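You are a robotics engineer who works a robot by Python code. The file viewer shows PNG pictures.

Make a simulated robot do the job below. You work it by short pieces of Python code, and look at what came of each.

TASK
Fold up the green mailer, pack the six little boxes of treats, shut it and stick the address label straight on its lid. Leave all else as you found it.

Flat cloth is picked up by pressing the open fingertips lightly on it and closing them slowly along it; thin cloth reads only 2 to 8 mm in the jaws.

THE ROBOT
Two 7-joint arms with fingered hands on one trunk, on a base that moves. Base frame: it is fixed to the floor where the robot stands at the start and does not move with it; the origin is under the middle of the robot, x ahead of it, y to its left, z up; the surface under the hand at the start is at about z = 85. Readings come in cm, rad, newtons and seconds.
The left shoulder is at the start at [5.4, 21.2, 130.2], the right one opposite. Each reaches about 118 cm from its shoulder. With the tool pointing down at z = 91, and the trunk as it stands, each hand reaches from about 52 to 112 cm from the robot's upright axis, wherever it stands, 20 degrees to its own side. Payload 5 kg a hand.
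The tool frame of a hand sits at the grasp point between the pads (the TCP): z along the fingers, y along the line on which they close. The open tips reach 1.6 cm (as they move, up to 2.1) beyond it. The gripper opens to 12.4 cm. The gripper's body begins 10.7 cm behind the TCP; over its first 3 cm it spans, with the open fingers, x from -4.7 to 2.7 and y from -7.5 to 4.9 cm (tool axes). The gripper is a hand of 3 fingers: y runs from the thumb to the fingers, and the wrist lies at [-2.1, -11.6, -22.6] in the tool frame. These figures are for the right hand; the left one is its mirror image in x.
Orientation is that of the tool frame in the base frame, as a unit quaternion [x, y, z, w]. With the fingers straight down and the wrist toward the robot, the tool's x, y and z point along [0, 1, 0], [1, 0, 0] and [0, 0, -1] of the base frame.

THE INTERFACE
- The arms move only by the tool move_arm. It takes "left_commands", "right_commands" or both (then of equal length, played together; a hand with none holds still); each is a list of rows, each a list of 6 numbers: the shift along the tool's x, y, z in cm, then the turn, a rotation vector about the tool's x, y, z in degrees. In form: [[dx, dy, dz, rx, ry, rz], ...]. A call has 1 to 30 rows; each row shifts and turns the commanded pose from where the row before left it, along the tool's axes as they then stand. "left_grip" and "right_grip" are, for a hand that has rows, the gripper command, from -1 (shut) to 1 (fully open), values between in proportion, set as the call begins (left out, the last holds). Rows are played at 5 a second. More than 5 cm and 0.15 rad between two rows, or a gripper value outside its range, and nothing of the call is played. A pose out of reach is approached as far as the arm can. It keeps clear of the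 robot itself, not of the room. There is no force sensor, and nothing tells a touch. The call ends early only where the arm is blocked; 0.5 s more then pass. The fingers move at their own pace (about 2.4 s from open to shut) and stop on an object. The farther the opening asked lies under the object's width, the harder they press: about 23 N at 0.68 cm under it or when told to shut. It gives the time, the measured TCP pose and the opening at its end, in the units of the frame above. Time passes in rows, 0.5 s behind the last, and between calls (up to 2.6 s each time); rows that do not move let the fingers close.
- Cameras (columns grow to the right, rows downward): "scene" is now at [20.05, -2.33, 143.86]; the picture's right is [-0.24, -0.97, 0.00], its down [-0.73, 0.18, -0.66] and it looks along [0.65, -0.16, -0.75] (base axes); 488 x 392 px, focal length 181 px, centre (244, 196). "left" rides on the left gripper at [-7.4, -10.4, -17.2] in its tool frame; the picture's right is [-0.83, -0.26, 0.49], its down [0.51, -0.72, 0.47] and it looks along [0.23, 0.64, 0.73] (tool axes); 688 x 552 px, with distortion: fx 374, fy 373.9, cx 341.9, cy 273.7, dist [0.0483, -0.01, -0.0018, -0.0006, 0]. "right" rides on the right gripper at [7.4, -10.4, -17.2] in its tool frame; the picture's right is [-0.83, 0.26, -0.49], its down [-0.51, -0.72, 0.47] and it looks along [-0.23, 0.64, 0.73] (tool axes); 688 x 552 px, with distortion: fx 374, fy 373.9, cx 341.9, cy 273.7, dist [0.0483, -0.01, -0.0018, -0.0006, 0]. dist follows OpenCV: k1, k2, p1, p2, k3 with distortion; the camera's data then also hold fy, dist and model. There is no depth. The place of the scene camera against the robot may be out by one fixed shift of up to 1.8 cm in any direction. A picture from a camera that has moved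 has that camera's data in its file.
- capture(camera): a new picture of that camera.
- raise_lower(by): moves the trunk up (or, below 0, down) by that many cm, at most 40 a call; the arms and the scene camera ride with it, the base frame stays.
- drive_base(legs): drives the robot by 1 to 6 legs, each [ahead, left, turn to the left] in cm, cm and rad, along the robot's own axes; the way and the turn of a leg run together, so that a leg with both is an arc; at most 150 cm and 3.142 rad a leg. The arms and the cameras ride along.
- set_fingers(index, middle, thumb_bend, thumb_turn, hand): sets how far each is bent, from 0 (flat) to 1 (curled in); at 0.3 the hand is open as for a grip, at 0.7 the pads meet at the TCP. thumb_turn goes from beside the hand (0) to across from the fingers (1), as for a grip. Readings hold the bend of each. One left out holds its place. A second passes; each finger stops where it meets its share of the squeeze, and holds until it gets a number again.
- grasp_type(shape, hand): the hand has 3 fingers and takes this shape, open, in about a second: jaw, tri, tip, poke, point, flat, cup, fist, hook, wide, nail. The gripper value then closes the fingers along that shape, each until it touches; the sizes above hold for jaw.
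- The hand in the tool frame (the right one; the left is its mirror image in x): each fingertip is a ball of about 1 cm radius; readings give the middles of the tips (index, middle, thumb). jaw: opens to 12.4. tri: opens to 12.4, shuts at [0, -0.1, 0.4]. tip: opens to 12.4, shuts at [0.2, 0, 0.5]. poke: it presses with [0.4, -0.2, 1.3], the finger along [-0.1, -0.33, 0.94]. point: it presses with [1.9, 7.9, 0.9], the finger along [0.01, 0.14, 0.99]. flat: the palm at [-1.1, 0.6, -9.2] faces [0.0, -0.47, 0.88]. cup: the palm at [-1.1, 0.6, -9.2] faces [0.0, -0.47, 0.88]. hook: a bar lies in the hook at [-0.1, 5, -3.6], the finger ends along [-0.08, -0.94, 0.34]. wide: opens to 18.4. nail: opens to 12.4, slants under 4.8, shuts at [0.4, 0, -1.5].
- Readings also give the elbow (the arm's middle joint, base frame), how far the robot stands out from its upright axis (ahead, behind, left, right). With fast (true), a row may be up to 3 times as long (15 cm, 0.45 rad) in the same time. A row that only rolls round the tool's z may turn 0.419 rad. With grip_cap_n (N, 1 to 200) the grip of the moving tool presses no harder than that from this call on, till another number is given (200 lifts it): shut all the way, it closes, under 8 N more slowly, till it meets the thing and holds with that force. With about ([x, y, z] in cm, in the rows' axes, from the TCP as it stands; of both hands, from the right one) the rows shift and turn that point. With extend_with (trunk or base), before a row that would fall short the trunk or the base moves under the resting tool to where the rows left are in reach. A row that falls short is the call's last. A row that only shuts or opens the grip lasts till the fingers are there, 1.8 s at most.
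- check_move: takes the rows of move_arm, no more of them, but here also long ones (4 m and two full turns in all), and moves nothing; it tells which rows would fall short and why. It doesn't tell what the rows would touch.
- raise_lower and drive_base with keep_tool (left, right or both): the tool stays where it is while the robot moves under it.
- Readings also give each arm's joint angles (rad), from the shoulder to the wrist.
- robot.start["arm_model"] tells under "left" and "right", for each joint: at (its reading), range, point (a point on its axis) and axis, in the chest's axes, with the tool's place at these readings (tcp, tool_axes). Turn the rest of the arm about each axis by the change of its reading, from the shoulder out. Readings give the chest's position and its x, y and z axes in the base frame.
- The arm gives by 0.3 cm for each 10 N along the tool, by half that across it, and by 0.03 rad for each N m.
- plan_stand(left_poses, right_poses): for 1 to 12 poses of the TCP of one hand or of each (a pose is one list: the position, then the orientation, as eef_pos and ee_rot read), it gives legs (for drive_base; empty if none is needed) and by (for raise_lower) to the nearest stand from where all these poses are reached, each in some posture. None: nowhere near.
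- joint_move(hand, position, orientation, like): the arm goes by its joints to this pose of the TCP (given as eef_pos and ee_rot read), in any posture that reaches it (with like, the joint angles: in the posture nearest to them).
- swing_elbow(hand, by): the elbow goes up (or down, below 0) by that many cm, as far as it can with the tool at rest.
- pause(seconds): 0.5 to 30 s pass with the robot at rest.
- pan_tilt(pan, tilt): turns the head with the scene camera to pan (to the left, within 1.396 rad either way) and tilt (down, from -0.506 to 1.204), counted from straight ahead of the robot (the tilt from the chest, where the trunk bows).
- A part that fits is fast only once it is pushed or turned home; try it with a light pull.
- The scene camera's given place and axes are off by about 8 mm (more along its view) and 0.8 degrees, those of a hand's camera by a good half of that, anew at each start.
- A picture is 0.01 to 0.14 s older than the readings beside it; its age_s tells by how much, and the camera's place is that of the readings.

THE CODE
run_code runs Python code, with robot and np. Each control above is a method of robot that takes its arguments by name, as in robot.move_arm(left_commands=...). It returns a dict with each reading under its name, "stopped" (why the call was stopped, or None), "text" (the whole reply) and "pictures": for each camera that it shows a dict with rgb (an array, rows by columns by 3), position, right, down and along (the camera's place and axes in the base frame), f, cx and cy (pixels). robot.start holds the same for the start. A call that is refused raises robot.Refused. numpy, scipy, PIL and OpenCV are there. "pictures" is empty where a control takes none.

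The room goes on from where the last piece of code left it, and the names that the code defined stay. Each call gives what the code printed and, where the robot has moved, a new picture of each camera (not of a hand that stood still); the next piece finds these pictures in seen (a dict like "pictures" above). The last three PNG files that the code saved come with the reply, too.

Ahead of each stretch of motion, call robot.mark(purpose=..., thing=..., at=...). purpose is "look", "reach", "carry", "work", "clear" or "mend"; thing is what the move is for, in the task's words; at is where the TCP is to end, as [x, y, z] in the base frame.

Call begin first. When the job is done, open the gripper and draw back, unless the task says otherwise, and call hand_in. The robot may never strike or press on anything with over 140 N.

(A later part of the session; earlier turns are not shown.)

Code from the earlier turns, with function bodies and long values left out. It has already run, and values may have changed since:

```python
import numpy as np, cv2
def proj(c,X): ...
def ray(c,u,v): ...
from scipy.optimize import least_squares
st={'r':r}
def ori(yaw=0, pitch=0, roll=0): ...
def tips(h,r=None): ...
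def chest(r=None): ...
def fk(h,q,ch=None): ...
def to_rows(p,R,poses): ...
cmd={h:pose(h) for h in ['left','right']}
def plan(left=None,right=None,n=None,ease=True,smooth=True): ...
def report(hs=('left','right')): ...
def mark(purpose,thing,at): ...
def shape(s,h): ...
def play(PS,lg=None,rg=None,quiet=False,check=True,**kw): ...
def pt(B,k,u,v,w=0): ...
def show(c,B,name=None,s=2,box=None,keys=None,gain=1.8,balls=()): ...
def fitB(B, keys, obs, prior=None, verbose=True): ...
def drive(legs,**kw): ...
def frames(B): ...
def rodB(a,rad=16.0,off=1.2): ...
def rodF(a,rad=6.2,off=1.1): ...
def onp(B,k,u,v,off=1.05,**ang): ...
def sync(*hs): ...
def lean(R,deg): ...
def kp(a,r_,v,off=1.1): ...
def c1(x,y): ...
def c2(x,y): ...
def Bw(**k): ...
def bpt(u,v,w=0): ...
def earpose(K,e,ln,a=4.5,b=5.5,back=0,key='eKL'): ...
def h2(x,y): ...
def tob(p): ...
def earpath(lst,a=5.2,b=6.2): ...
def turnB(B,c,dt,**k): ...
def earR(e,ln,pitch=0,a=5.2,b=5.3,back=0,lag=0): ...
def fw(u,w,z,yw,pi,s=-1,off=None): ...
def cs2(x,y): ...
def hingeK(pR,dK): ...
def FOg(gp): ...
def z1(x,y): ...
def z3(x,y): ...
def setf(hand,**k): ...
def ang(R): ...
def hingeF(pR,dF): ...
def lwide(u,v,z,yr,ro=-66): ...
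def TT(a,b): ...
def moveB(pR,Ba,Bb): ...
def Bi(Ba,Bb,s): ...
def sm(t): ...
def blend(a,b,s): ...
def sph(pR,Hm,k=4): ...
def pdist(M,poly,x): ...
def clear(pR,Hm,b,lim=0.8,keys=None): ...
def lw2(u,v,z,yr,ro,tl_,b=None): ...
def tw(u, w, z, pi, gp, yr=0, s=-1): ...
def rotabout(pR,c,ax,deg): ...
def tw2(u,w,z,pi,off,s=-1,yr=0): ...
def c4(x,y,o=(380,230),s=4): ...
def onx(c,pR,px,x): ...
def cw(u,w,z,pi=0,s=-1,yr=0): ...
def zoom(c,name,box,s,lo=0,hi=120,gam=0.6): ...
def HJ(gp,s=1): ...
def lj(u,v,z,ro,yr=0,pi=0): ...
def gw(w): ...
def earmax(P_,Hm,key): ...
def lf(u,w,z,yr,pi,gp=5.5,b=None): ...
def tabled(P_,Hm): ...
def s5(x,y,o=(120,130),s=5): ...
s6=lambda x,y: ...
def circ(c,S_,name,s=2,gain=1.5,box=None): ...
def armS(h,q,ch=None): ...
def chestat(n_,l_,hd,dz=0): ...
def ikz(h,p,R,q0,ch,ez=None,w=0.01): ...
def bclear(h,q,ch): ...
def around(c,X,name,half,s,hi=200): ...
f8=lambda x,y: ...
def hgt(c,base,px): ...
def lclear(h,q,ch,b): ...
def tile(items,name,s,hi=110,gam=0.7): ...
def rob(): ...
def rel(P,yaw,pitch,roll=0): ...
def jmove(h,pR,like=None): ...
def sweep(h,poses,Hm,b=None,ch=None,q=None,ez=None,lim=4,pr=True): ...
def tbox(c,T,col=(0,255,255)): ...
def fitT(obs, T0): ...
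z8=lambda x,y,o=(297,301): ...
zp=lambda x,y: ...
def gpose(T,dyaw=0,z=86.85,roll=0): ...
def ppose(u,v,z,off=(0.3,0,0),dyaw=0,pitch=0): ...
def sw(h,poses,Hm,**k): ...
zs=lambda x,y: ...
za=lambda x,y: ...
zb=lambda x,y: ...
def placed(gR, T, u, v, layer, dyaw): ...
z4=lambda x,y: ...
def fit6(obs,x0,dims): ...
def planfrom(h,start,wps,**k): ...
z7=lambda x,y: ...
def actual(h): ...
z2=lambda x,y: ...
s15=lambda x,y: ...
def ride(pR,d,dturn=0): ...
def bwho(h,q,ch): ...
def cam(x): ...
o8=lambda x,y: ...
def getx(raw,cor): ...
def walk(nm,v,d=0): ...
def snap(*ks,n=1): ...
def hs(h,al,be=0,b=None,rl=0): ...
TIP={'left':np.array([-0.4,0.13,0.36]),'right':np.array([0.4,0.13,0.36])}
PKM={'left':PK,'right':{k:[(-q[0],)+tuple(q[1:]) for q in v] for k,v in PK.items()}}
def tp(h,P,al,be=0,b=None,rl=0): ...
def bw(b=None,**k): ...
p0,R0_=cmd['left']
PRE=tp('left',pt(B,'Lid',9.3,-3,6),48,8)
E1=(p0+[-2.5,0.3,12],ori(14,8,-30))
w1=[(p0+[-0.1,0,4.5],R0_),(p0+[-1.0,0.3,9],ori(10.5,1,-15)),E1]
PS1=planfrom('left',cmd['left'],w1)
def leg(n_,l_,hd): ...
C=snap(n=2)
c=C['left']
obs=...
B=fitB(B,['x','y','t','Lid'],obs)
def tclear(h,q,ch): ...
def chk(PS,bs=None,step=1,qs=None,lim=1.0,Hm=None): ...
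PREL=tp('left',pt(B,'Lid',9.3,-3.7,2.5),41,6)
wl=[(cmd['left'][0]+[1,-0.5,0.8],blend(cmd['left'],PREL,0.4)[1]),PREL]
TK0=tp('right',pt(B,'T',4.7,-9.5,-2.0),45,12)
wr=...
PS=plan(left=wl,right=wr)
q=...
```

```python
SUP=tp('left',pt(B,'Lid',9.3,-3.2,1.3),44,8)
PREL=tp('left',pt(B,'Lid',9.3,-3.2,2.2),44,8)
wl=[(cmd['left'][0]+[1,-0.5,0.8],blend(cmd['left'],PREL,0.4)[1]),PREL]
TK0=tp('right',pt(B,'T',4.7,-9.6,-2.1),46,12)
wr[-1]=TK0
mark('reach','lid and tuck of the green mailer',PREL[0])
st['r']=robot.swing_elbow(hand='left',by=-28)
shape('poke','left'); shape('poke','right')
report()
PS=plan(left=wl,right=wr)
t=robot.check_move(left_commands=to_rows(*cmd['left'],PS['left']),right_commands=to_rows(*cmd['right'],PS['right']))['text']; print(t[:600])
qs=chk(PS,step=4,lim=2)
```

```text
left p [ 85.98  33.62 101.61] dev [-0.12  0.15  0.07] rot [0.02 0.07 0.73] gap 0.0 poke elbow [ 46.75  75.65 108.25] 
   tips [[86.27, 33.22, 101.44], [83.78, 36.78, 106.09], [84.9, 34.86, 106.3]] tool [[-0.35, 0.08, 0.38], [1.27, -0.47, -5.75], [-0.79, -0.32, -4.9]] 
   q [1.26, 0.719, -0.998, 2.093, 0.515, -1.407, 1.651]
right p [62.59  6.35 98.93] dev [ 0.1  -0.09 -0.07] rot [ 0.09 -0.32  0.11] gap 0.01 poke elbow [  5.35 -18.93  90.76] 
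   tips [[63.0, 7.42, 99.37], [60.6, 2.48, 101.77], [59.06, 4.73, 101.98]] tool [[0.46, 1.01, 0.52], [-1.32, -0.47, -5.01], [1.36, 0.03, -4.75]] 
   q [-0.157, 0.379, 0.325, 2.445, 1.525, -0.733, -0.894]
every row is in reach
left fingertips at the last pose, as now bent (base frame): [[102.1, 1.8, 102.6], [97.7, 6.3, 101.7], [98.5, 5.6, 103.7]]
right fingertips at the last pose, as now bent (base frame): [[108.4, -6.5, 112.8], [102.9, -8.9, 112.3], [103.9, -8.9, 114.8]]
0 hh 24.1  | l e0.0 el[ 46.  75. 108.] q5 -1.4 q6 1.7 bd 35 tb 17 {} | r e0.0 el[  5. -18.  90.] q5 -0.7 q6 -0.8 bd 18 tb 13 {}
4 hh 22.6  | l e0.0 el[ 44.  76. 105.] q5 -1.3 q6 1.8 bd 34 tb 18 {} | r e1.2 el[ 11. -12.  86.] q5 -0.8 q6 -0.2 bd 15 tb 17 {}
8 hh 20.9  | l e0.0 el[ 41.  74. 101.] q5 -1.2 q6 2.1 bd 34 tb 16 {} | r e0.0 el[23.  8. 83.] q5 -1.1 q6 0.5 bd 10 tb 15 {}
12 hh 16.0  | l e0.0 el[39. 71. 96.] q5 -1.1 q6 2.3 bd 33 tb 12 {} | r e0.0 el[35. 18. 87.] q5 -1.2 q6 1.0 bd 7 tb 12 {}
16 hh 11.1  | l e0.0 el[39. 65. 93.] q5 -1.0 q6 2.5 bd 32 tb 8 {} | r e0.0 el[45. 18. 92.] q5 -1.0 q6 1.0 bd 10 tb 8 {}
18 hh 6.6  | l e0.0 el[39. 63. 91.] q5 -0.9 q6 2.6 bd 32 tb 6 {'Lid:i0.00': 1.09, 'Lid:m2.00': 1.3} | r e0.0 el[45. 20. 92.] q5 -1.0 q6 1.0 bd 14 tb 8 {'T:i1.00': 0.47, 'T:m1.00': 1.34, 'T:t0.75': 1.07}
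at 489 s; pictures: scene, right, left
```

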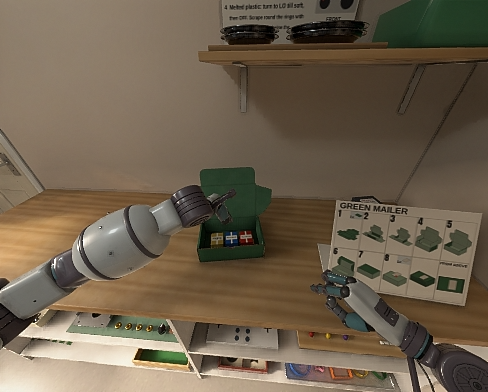

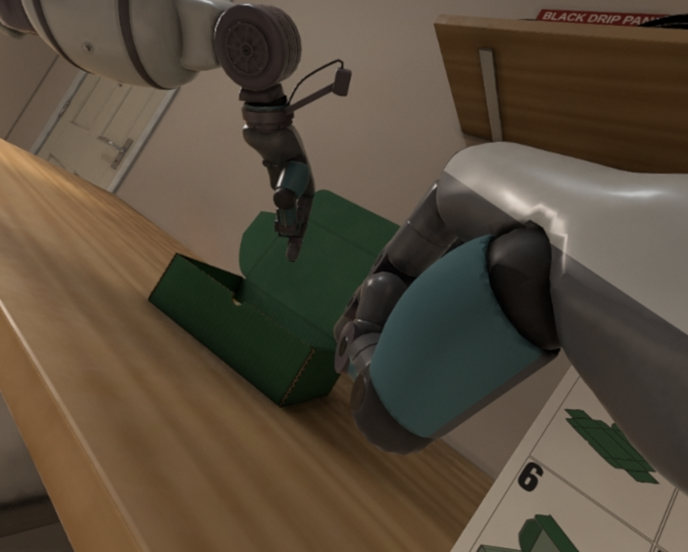

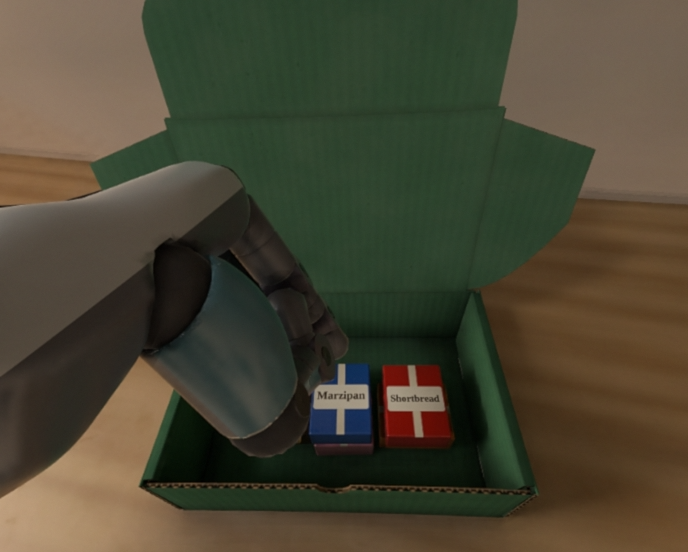

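```python
PS=plan(left=wl,right=wr[:-1])
play(PS)
C=snap(n=2); show(C['right'],B,'r.png',2,gain=2.0); show(C['left'],B,'l.png',2,gain=2.0); zoom(C['scene'],'s.png',(120,120,360,310),5)
```

```text
rows 18
left p [ 96.38  32.78 102.32] dev [-0.14  0.45  0.06] rot [ 0.08 -0.14  0.63] gap 0.0 poke elbow [38.42 63.48 91.24] 
   tips [[96.79, 32.63, 102.62], [91.22, 35.6, 101.8], [92.28, 35.21, 103.72]] tool [[-0.35, 0.08, 0.38], [1.27, -0.47, -5.75], [-0.79, -0.32, -4.9]] 
   q [0.812, 0.428, -0.723, 1.895, -0.464, -0.932, 2.567]
right p [104.72  22.66 112.72] dev [-0.    0.06  0.28] rot [-0.1   0.   -0.13] gap 0.01 poke elbow [49.01 -5.04 91.2 ] 
   tips [[105.13, 23.01, 113.11], [100.96, 18.15, 112.52], [101.66, 19.0, 114.59]] tool [[0.49, 0.09, 0.44], [-1.33, -0.36, -5.71], [0.91, -0.49, -5.02]] 
   q [0.88, 0.208, -0.278, 1.808, 0.162, -0.887, 1.724]
at 493 s; pictures: scene, right, left, r.png, l.png, s.png
```

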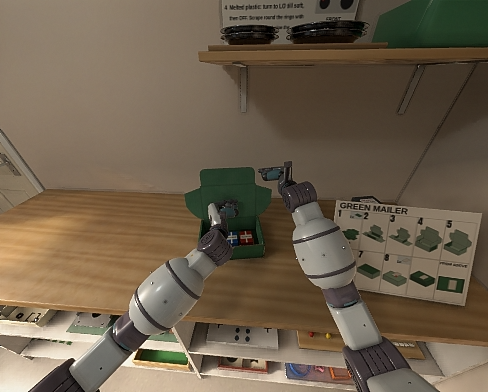

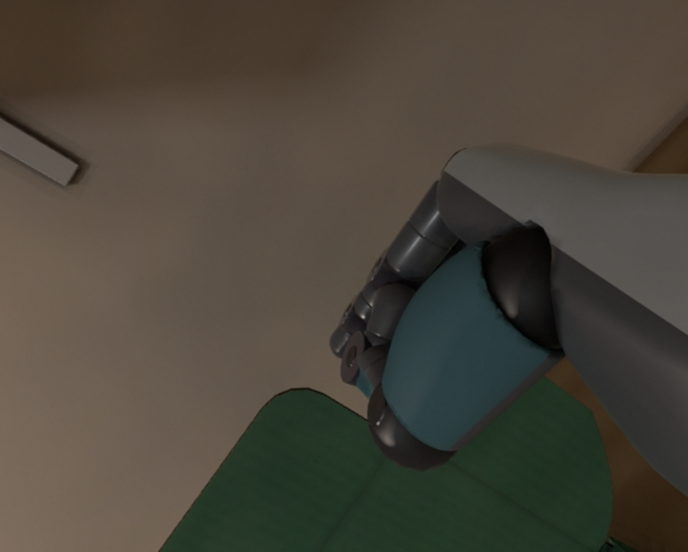

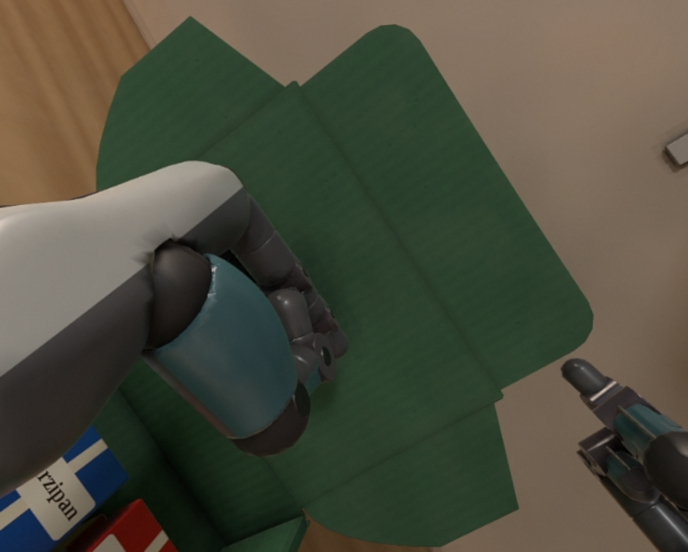

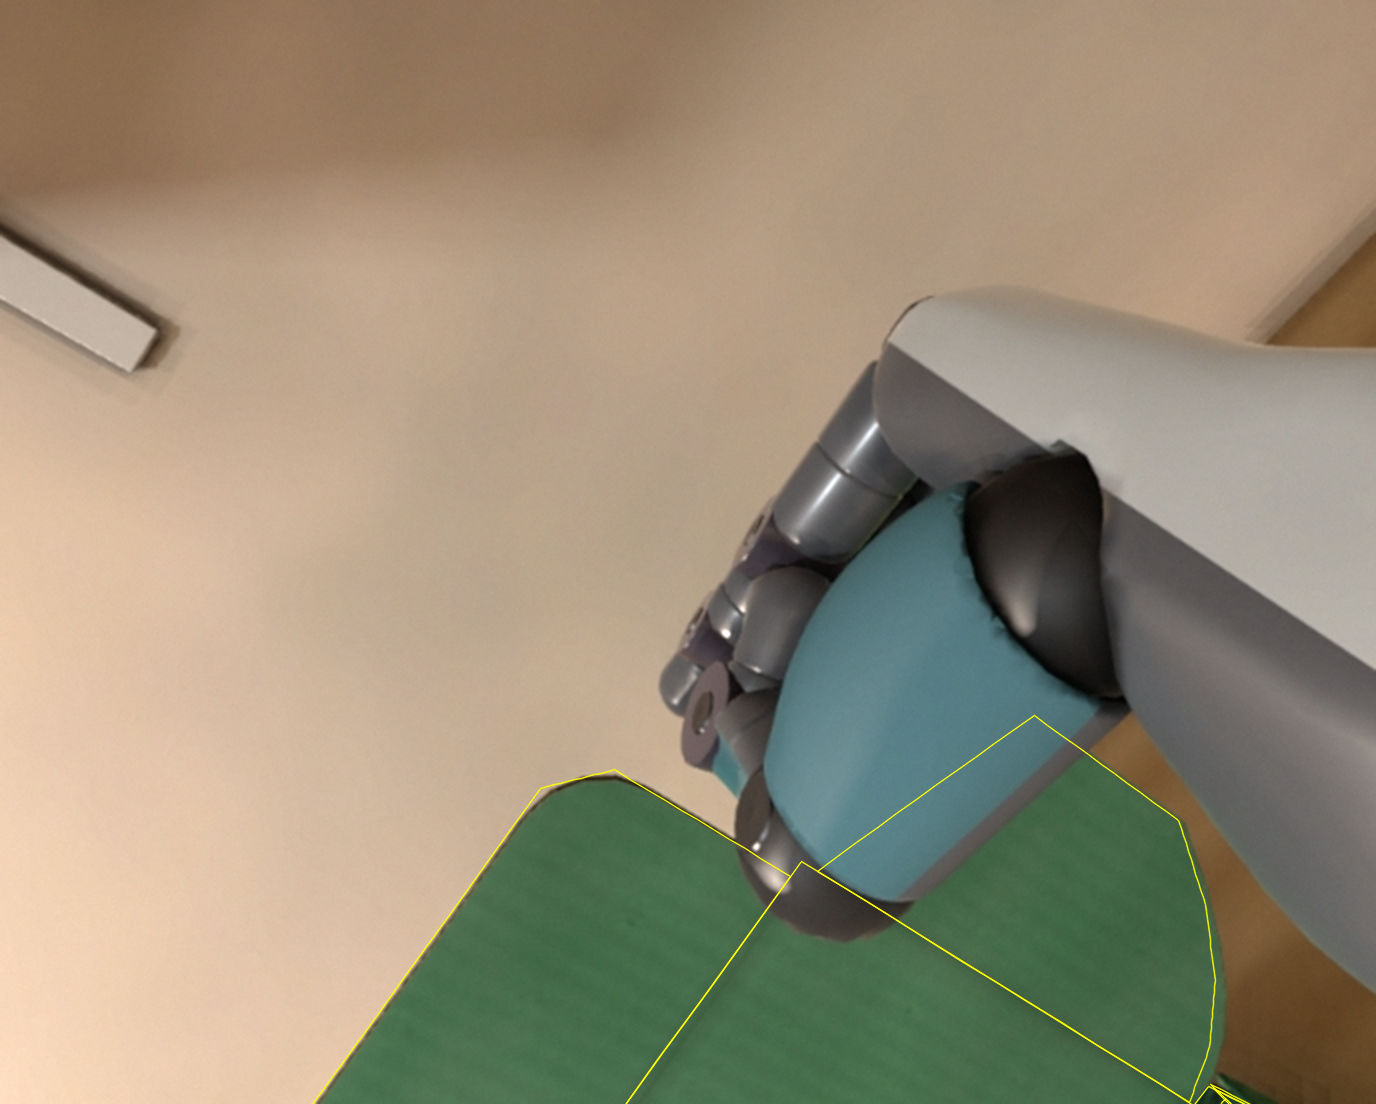

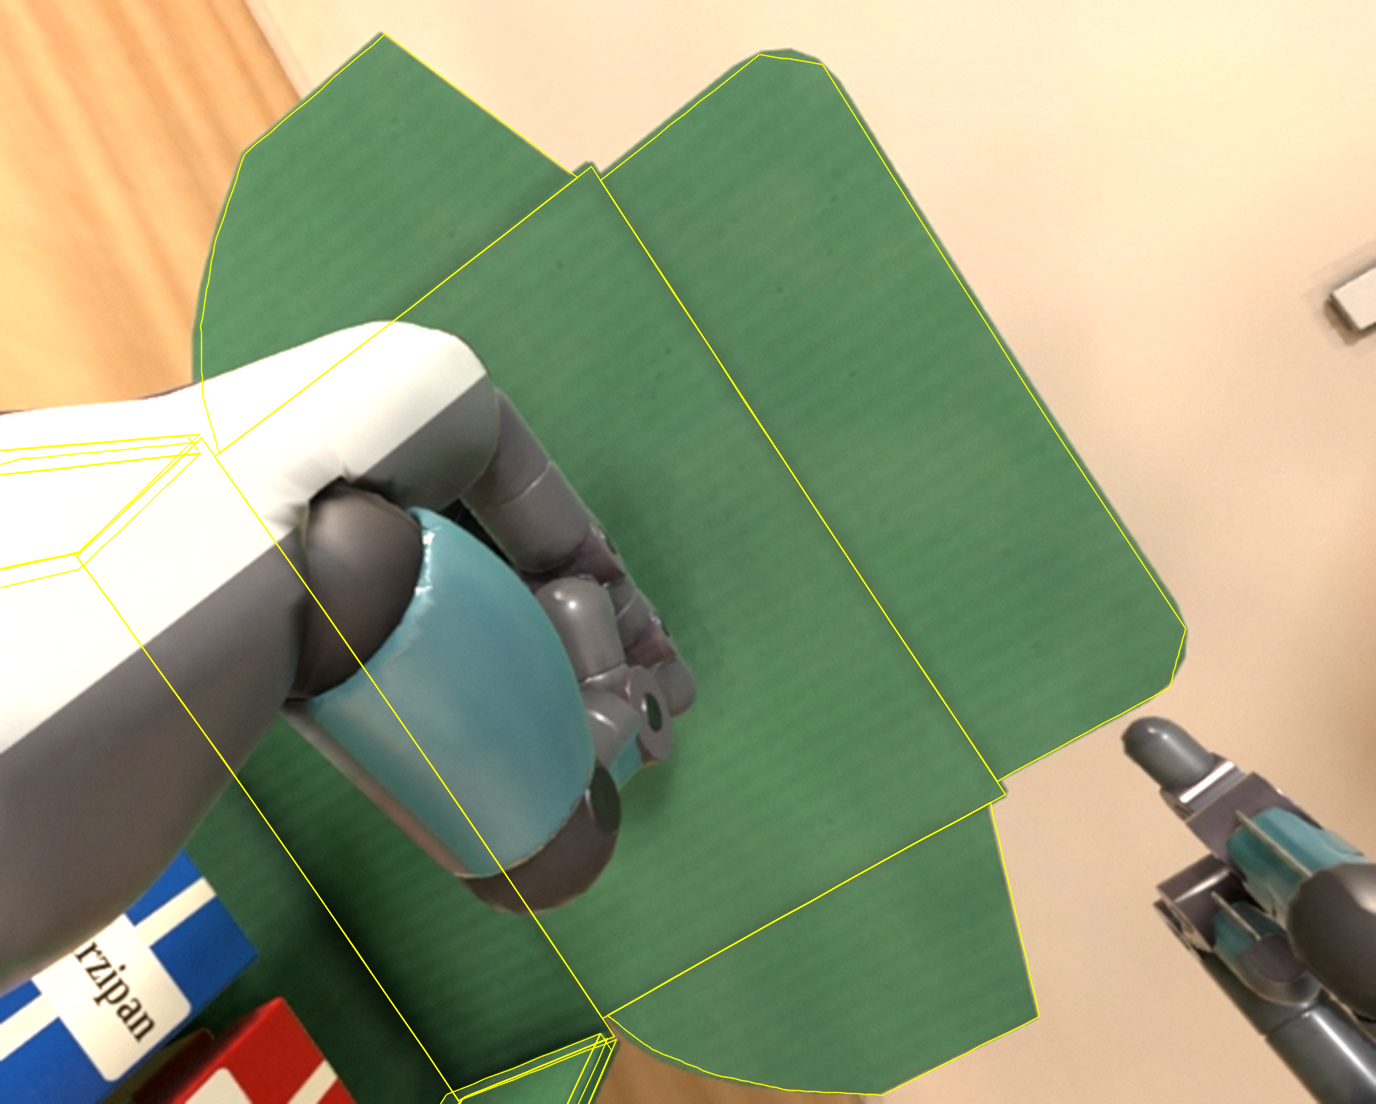

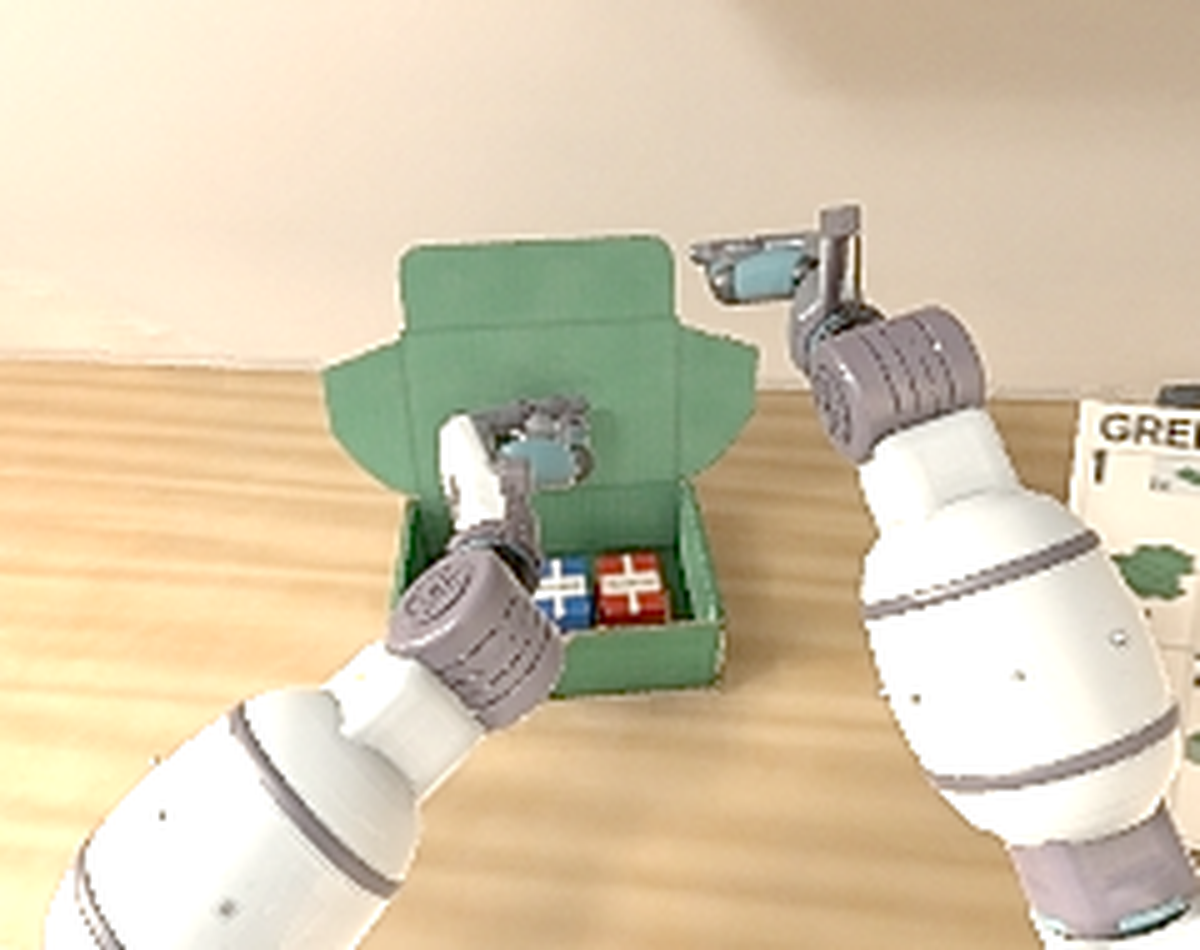

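```python
TIP['right']=np.array([0.47,0.1,0.42])
def tuckpose(T,lid,d,v=-9.5,al=46,be=12,off=-1.1): return tp('right',pt(bw(Lid=lid,T=T),'T',d,v,off),al,be)
L0=B['Lid']
wr=[tuckpose(0,L0,4.7,-10.3,off=-2.1),tuckpose(0,L0,4.7,off=-1.3)]
ths=np.linspace(10,70,7)
arc=[tuckpose(T,L0+1,4.7+T/300,be=12+T/25) for T in ths]
mark('work','tuck of the green mailer lid',arc[-1][0])
PSa=plan(left=[SUP],right=wr,n=4,ease=False)
PS={'left':PSa['left']+[SUP]*7,'right':PSa['right']+arc}
bs=[B]*4+[bw(Lid=L0+1,T=T) for T in ths]
qs=chk(PS,bs,lim=0.7)
play(PS)
C=snap(n=2); b=bw(Lid=L0+1,T=70); show(C['right'],b,'r.png',2,gain=2.0); show(C['left'],b,'l.png',2,gain=2.0)
```

```text
0 hh 12.5  | l e0.0 el[39. 63. 92.] q5 -0.9 q6 2.6 bd 32 tb 6 {} | r e0.0 el[49. -4. 91.] q5 -0.9 q6 1.7 bd 8 tb 5 {}
1 hh 11.8  | l e0.0 el[39. 63. 92.] q5 -0.9 q6 2.6 bd 32 tb 6 {'Lid:i0.00': 0.64} | r e0.0 el[49. -4. 91.] q5 -0.9 q6 1.7 bd 8 tb 5 {}
2 hh 11.2  | l e0.0 el[39. 63. 92.] q5 -0.9 q6 2.6 bd 32 tb 6 {'Lid:i0.00': 0.42, 'Lid:m2.00': 0.63} | r e0.0 el[49. -3. 91.] q5 -0.9 q6 1.7 bd 9 tb 5 {'T:i0.75': 0.67}
3 hh 10.5  | l e0.0 el[39. 63. 92.] q5 -0.9 q6 2.6 bd 32 tb 6 {'Lid:i0.00': 0.19, 'Lid:m2.00': 0.4} | r e0.0 el[49. -3. 91.] q5 -0.9 q6 1.7 bd 10 tb 5 {'T:i1.00': -0.31}
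4 hh 10.5  | l e0.0 el[39. 63. 92.] q5 -0.9 q6 2.6 bd 32 tb 6 {'Lid:i0.00': 0.03, 'Lid:m2.00': 0.28} | r e0.0 el[48. -3. 90.] q5 -0.9 q6 1.7 bd 10 tb 5 {'T:i1.00': -0.45}
5 hh 10.5  | l e0.0 el[39. 63. 92.] q5 -0.9 q6 2.6 bd 32 tb 6 {'Lid:i0.00': 0.03, 'Lid:m2.00': 0.28} | r e0.0 el[48. -3. 90.] q5 -1.0 q6 1.7 bd 11 tb 6 {'T:i1.00': -0.4}
6 hh 10.4  | l e0.0 el[39. 63. 92.] q5 -0.9 q6 2.6 bd 32 tb 6 {'Lid:i0.00': 0.03, 'Lid:m2.00': 0.28} | r e0.0 el[48. -3. 90.] q5 -1.0 q6 1.7 bd 11 tb 6 {'T:i1.00': -0.33}
7 hh 10.2  | l e0.0 el[39. 63. 92.] q5 -0.9 q6 2.6 bd 32 tb 6 {'Lid:i0.00': 0.03, 'Lid:m2.00': 0.28} | r e0.0 el[47. -4. 90.] q5 -1.0 q6 1.7 bd 12 tb 6 {'T:i0.75': -0.26}
8 hh 10.0  | l e0.0 el[39. 63. 92.] q5 -0.9 q6 2.6 bd 32 tb 6 {'Lid:i0.00': 0.03, 'Lid:m2.00': 0.28} | r e0.0 el[46. -4. 89.] q5 -1.0 q6 1.7 bd 12 tb 7 {'T:i0.75': -0.19}
9 hh 9.7  | l e0.0 el[39. 63. 92.] q5 -0.9 q6 2.6 bd 32 tb 6 {'Lid:i0.00': 0.03, 'Lid:m2.00': 0.28} | r e0.0 el[46. -4. 89.] q5 -1.0 q6 1.7 bd 12 tb 7 {'T:i0.75': -0.1}
10 hh 9.3  | l e0.0 el[39. 63. 92.] q5 -0.9 q6 2.6 bd 32 tb 6 {'Lid:i0.00': 0.03, 'Lid:m2.00': 0.28} | r e0.0 el[45. -4. 89.] q5 -1.0 q6 1.7 bd 13 tb 7 {'T:i0.00': -0.04}
rows 11
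left p [ 97.22  32.98 102.15] dev [-0.17  0.51  0.07] rot [ 0.08 -0.14  0.63] gap 0.0 poke elbow [38.96 63.04 91.66] 
   tips [[97.62, 32.83, 102.45], [92.05, 35.8, 101.63], [92.99, 35.35, 103.62]] tool [[-0.35, 0.08, 0.38], [1.27, -0.47, -5.75], [-0.84, -0.45, -4.97]] 
   q [0.822, 0.424, -0.719, 1.874, -0.459, -0.918, 2.567]
right p [ 97.08  25.61 111.89] dev [-0.03  0.02  0.15] rot [ 0.31 -0.02  0.06] gap 0.01 poke elbow [46.   -6.25 89.5 ] 
   tips [[97.41, 25.99, 112.22], [93.42, 21.02, 111.92], [94.18, 21.92, 113.95]] tool [[0.44, 0.02, 0.41], [-1.33, -0.36, -5.71], [0.91, -0.49, -5.02]] 
   q [0.803, 0.236, -0.349, 1.993, 0.101, -1.021, 1.817]
at 496 s; pictures: scene, right, left, r.png, l.png
```

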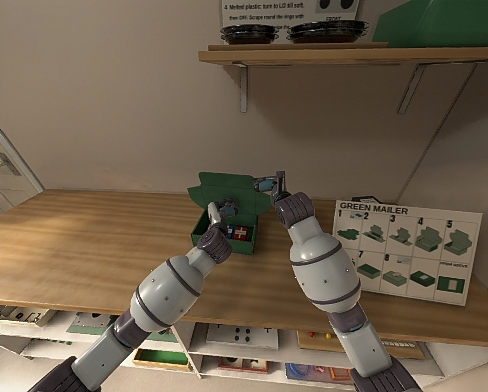

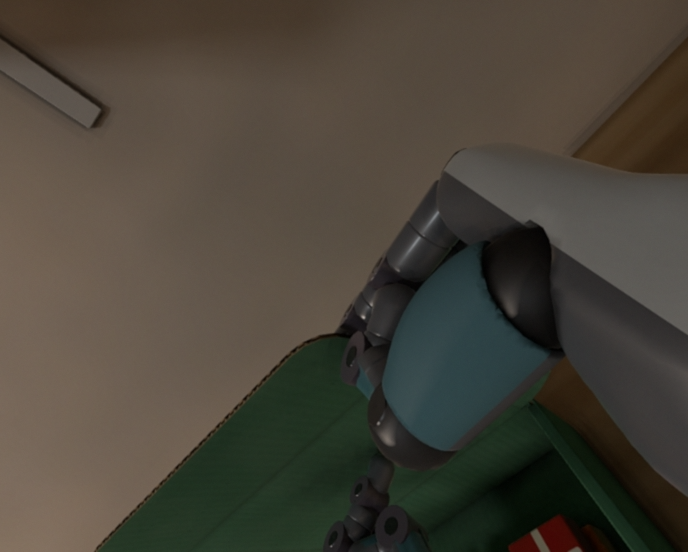

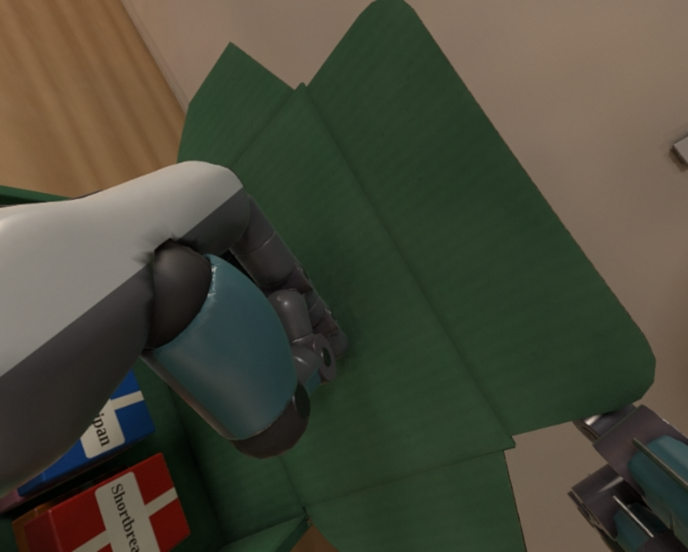

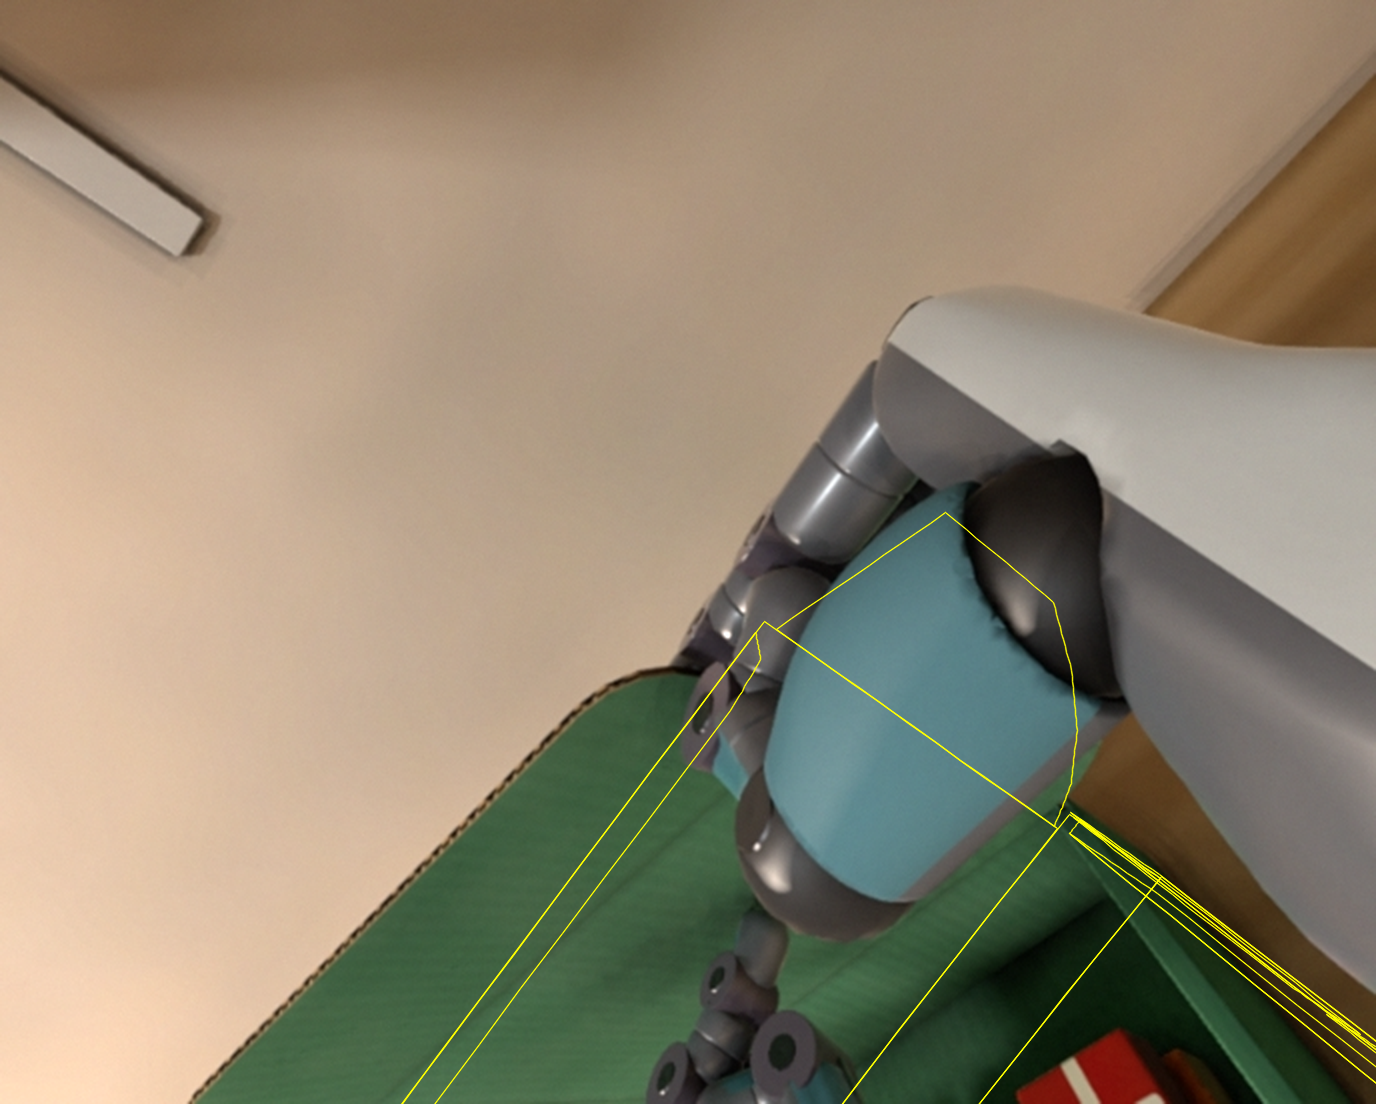

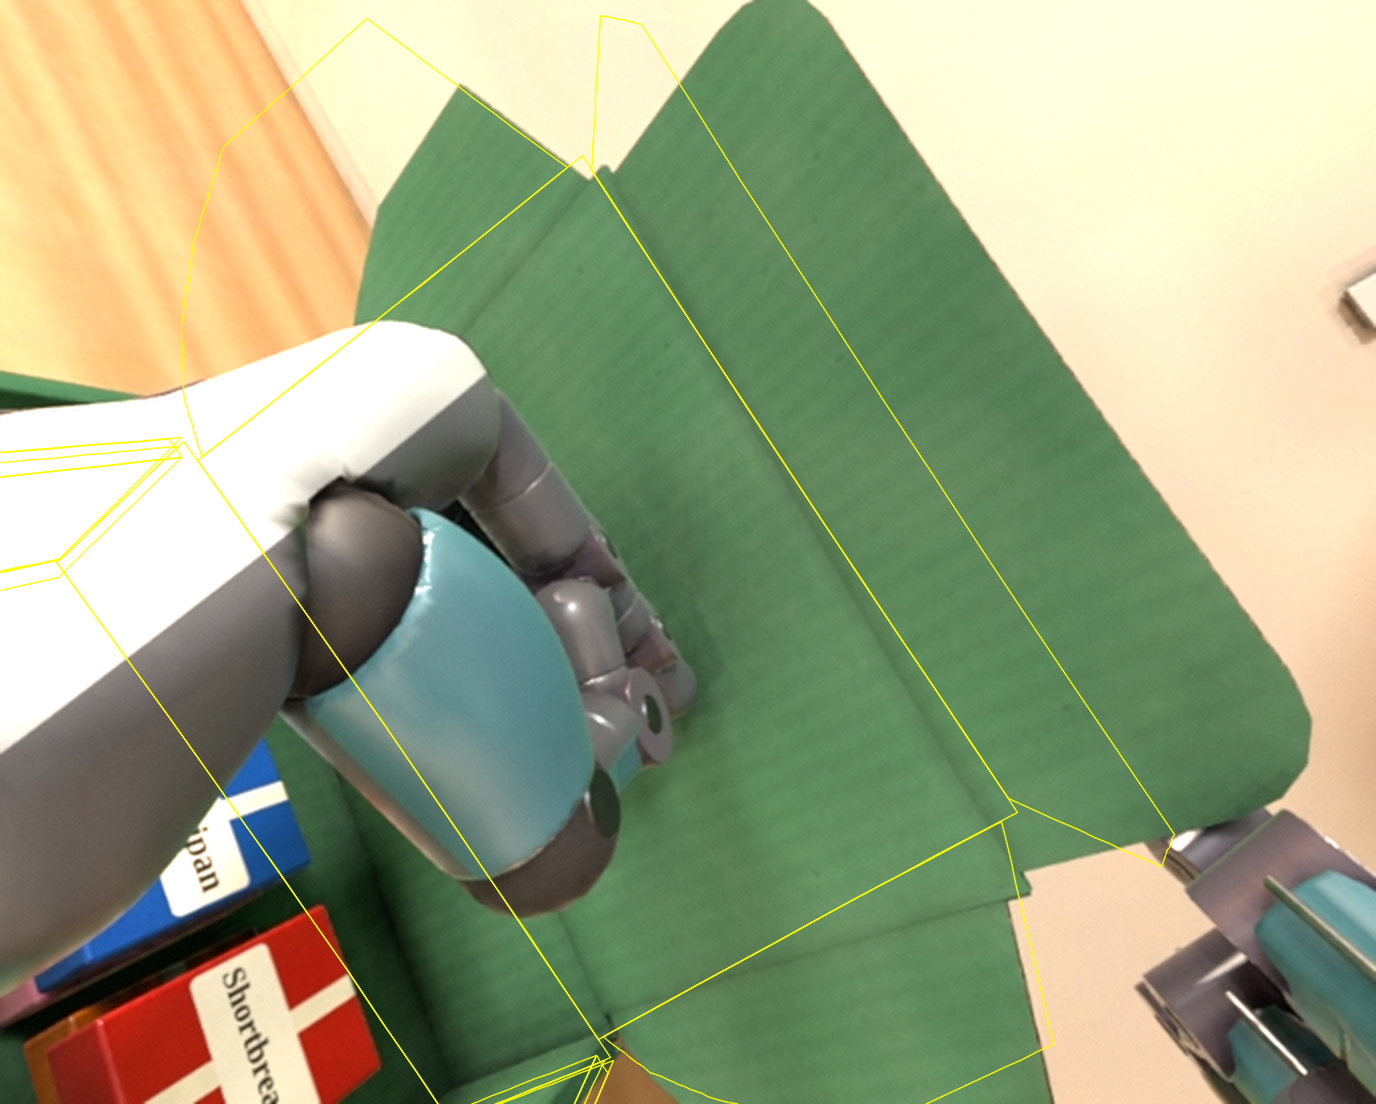

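```python
c=C['left']; cr_=C['right']; cs=C['scene']
zoom(cs,'s.png',(170,150,300,270),9)
obs=[(c,'Lid',15.95,11.75,*h2(607,167)),(c,'Lid',15.95,-11.75,*h2(1029,893)),(c,'fL',12.8,6.84,*h2(461,85)),(c,'fL',6.9,6.84,*h2(378,208)),(c,'Lid',0,-11.75,*h2(610,1025)),(c,'T',7.1,-9.9,*h2(1310,712)),(c,'T',7.1,9.9,*h2(820,12)),(cr_,'Lid',0,-11.75,*h2(1058,808))]
B1=fitB(bw(Lid=0,T=40,t=0),['x','y','t','Lid','T'],obs)
show(C['right'],B1,'r.png',2,gain=2.0); show(C['left'],B1,'l.png',2,gain=2.0); show(cs,B1,'s.png',9,box=(170,150,300,270),gain=2)
```

```text
{'x': 92.36, 'y': 36.41, 't': -5.36, 'Lid': 10.58, 'T': -0.92} res [-0.   0.8  3.2  0.5 -0.5  0.4 -0.7  1.4 -0.8 -2.4  1.6 -0.6 -1.1  0.9 -7.9  3.5]
at 496 s; pictures: r.png, l.png, s.png
```

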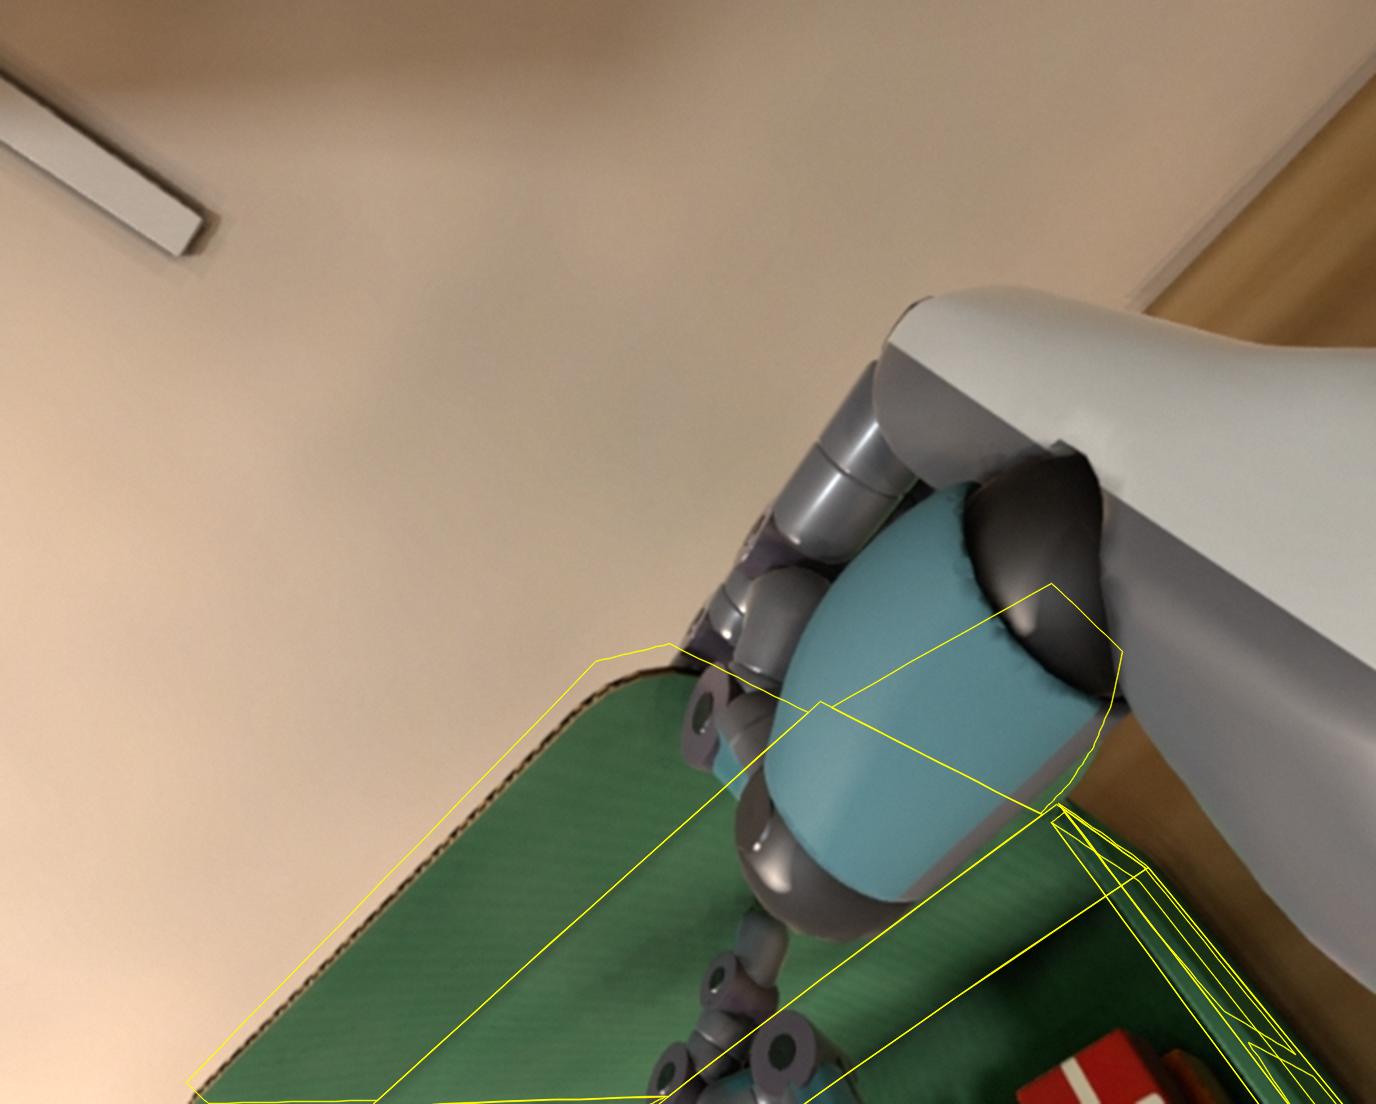

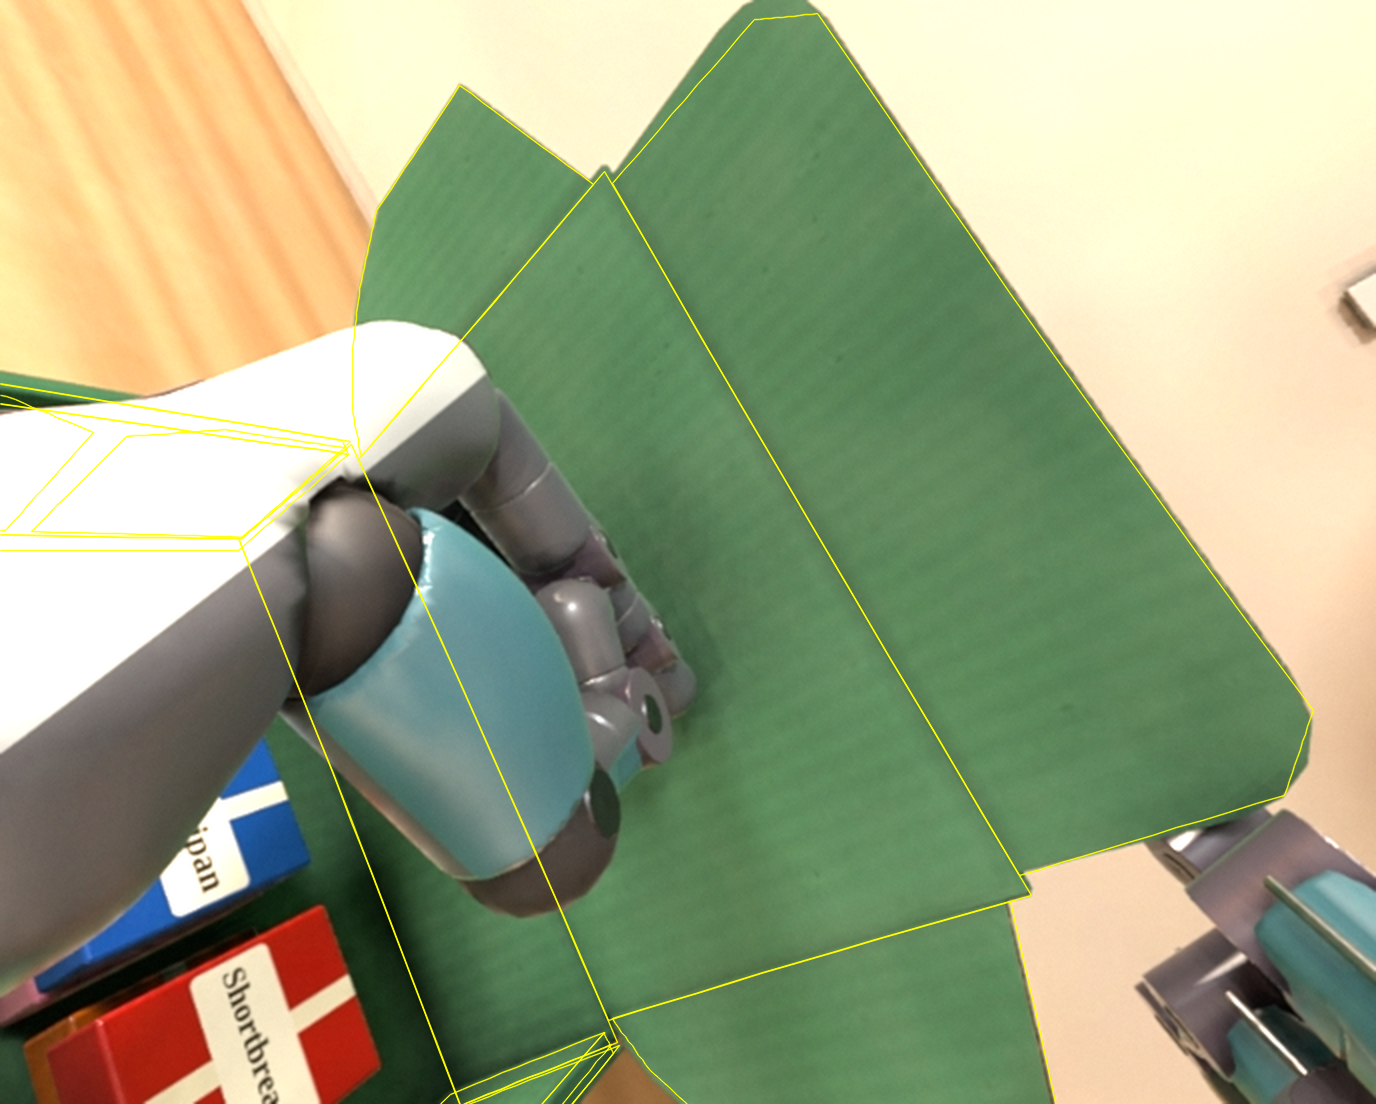

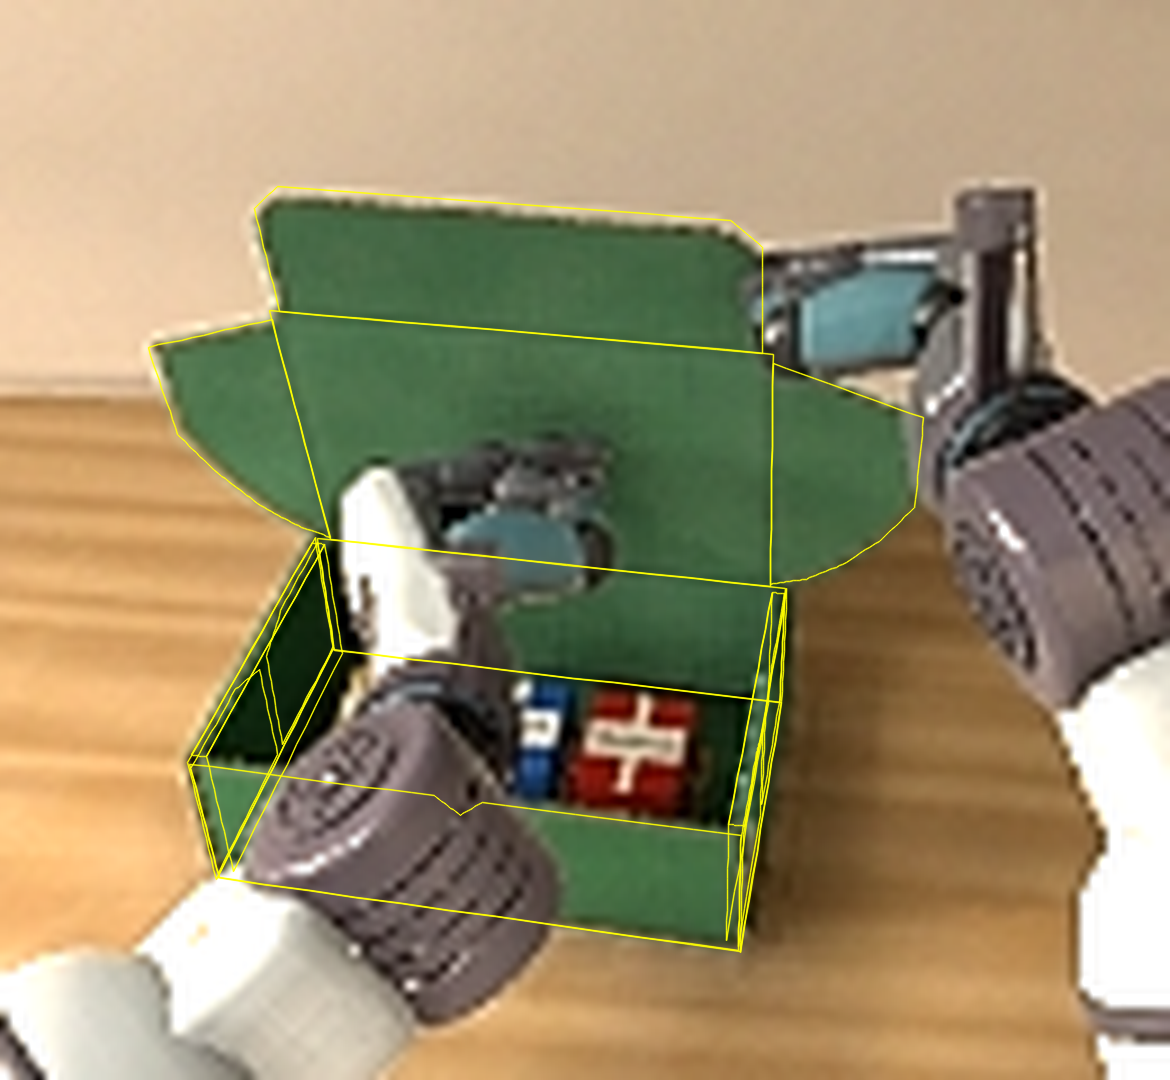

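```python
def fitE(B,keys,obs,lines,verbose=True):
    # lines: (cam,panel,(u0,v0),(u1,v1),[(px,py)..]) distance of the ray from that edge
    def f(x):
        b=dict(B); b.update(zip(keys,x)); M=frames(b)
        o=list(np.ravel([proj(c,(M[k]@[u,v,0,1])[:3])-[px,py] for c,k,u,v,px,py in obs]))
        for c,k,a,b_,P in lines:
            A_=(M[k]@[*a,0,1])[:3]; B_=(M[k]@[*b_,0,1])[:3]; n_=np.cross(A_-c['position'],B_-c['position']); n_/=np.linalg.norm(n_)
            for px in P: o.append(c['f']*(ray(c,*px)@n_))
        return np.r_[o,0.02*(x-[B[k] for k in keys])]
    s=least_squares(f,[B[k] for k in keys],loss='soft_l1',f_scale=2); b=dict(B); b.update(zip(keys,map(float,s.x)))
    if verbose: print({k:round(b[k],2) for k in keys},'res',np.round(s.fun[:-len(keys)],1))
    return b
ln=[(cr_,'T',(7.15,-9),(7.15,9),[h2(200,1093),h2(400,893),h2(560,730)]),(c,'T',(7.15,-9),(7.15,9),[h2(870,82),h2(1100,410),h2(1280,668)]),(c,'T',(0,11.3),(5,11.3),[h2(650,122),h2(705,45)]),(c,'T',(0,-11.3),(5,-11.3),[h2(1060,862),h2(1200,825)])]
B1=fitE(B1,['x','y','t','Lid','T'],obs[:5],ln)
Mi=lambda b,k,P:(np.linalg.inv(frames(b)[k])@np.r_[P,1])[:3]
print('left tip in lid',Mi(B1,'Lid',tips('left')[0]),'right tip in tuck',Mi(B1,'T',tips('right')[0]))
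show(C['right'],B1,'r.png',1.3,gain=2.0); show(C['left'],B1,'l.png',1.3,gain=2.0)
```

```text
{'x': 92.28, 'y': 36.62, 't': -5.95, 'Lid': 10.54, 'T': 5.28} res [-0.7 -0.7  1.6 -0.5 -0.3 -0.2 -0.3  0.7 -3.2 -2.3 -0.5 -0.4  0.7  1.6  1.6 -0.9 -0.7 -1.1 -0.6 -0.8]
left tip in lid [ 9.69 -3.21  0.94] right tip in tuck [  3.27 -10.04  -1.48]
at 496 s; pictures: r.png, l.png
```

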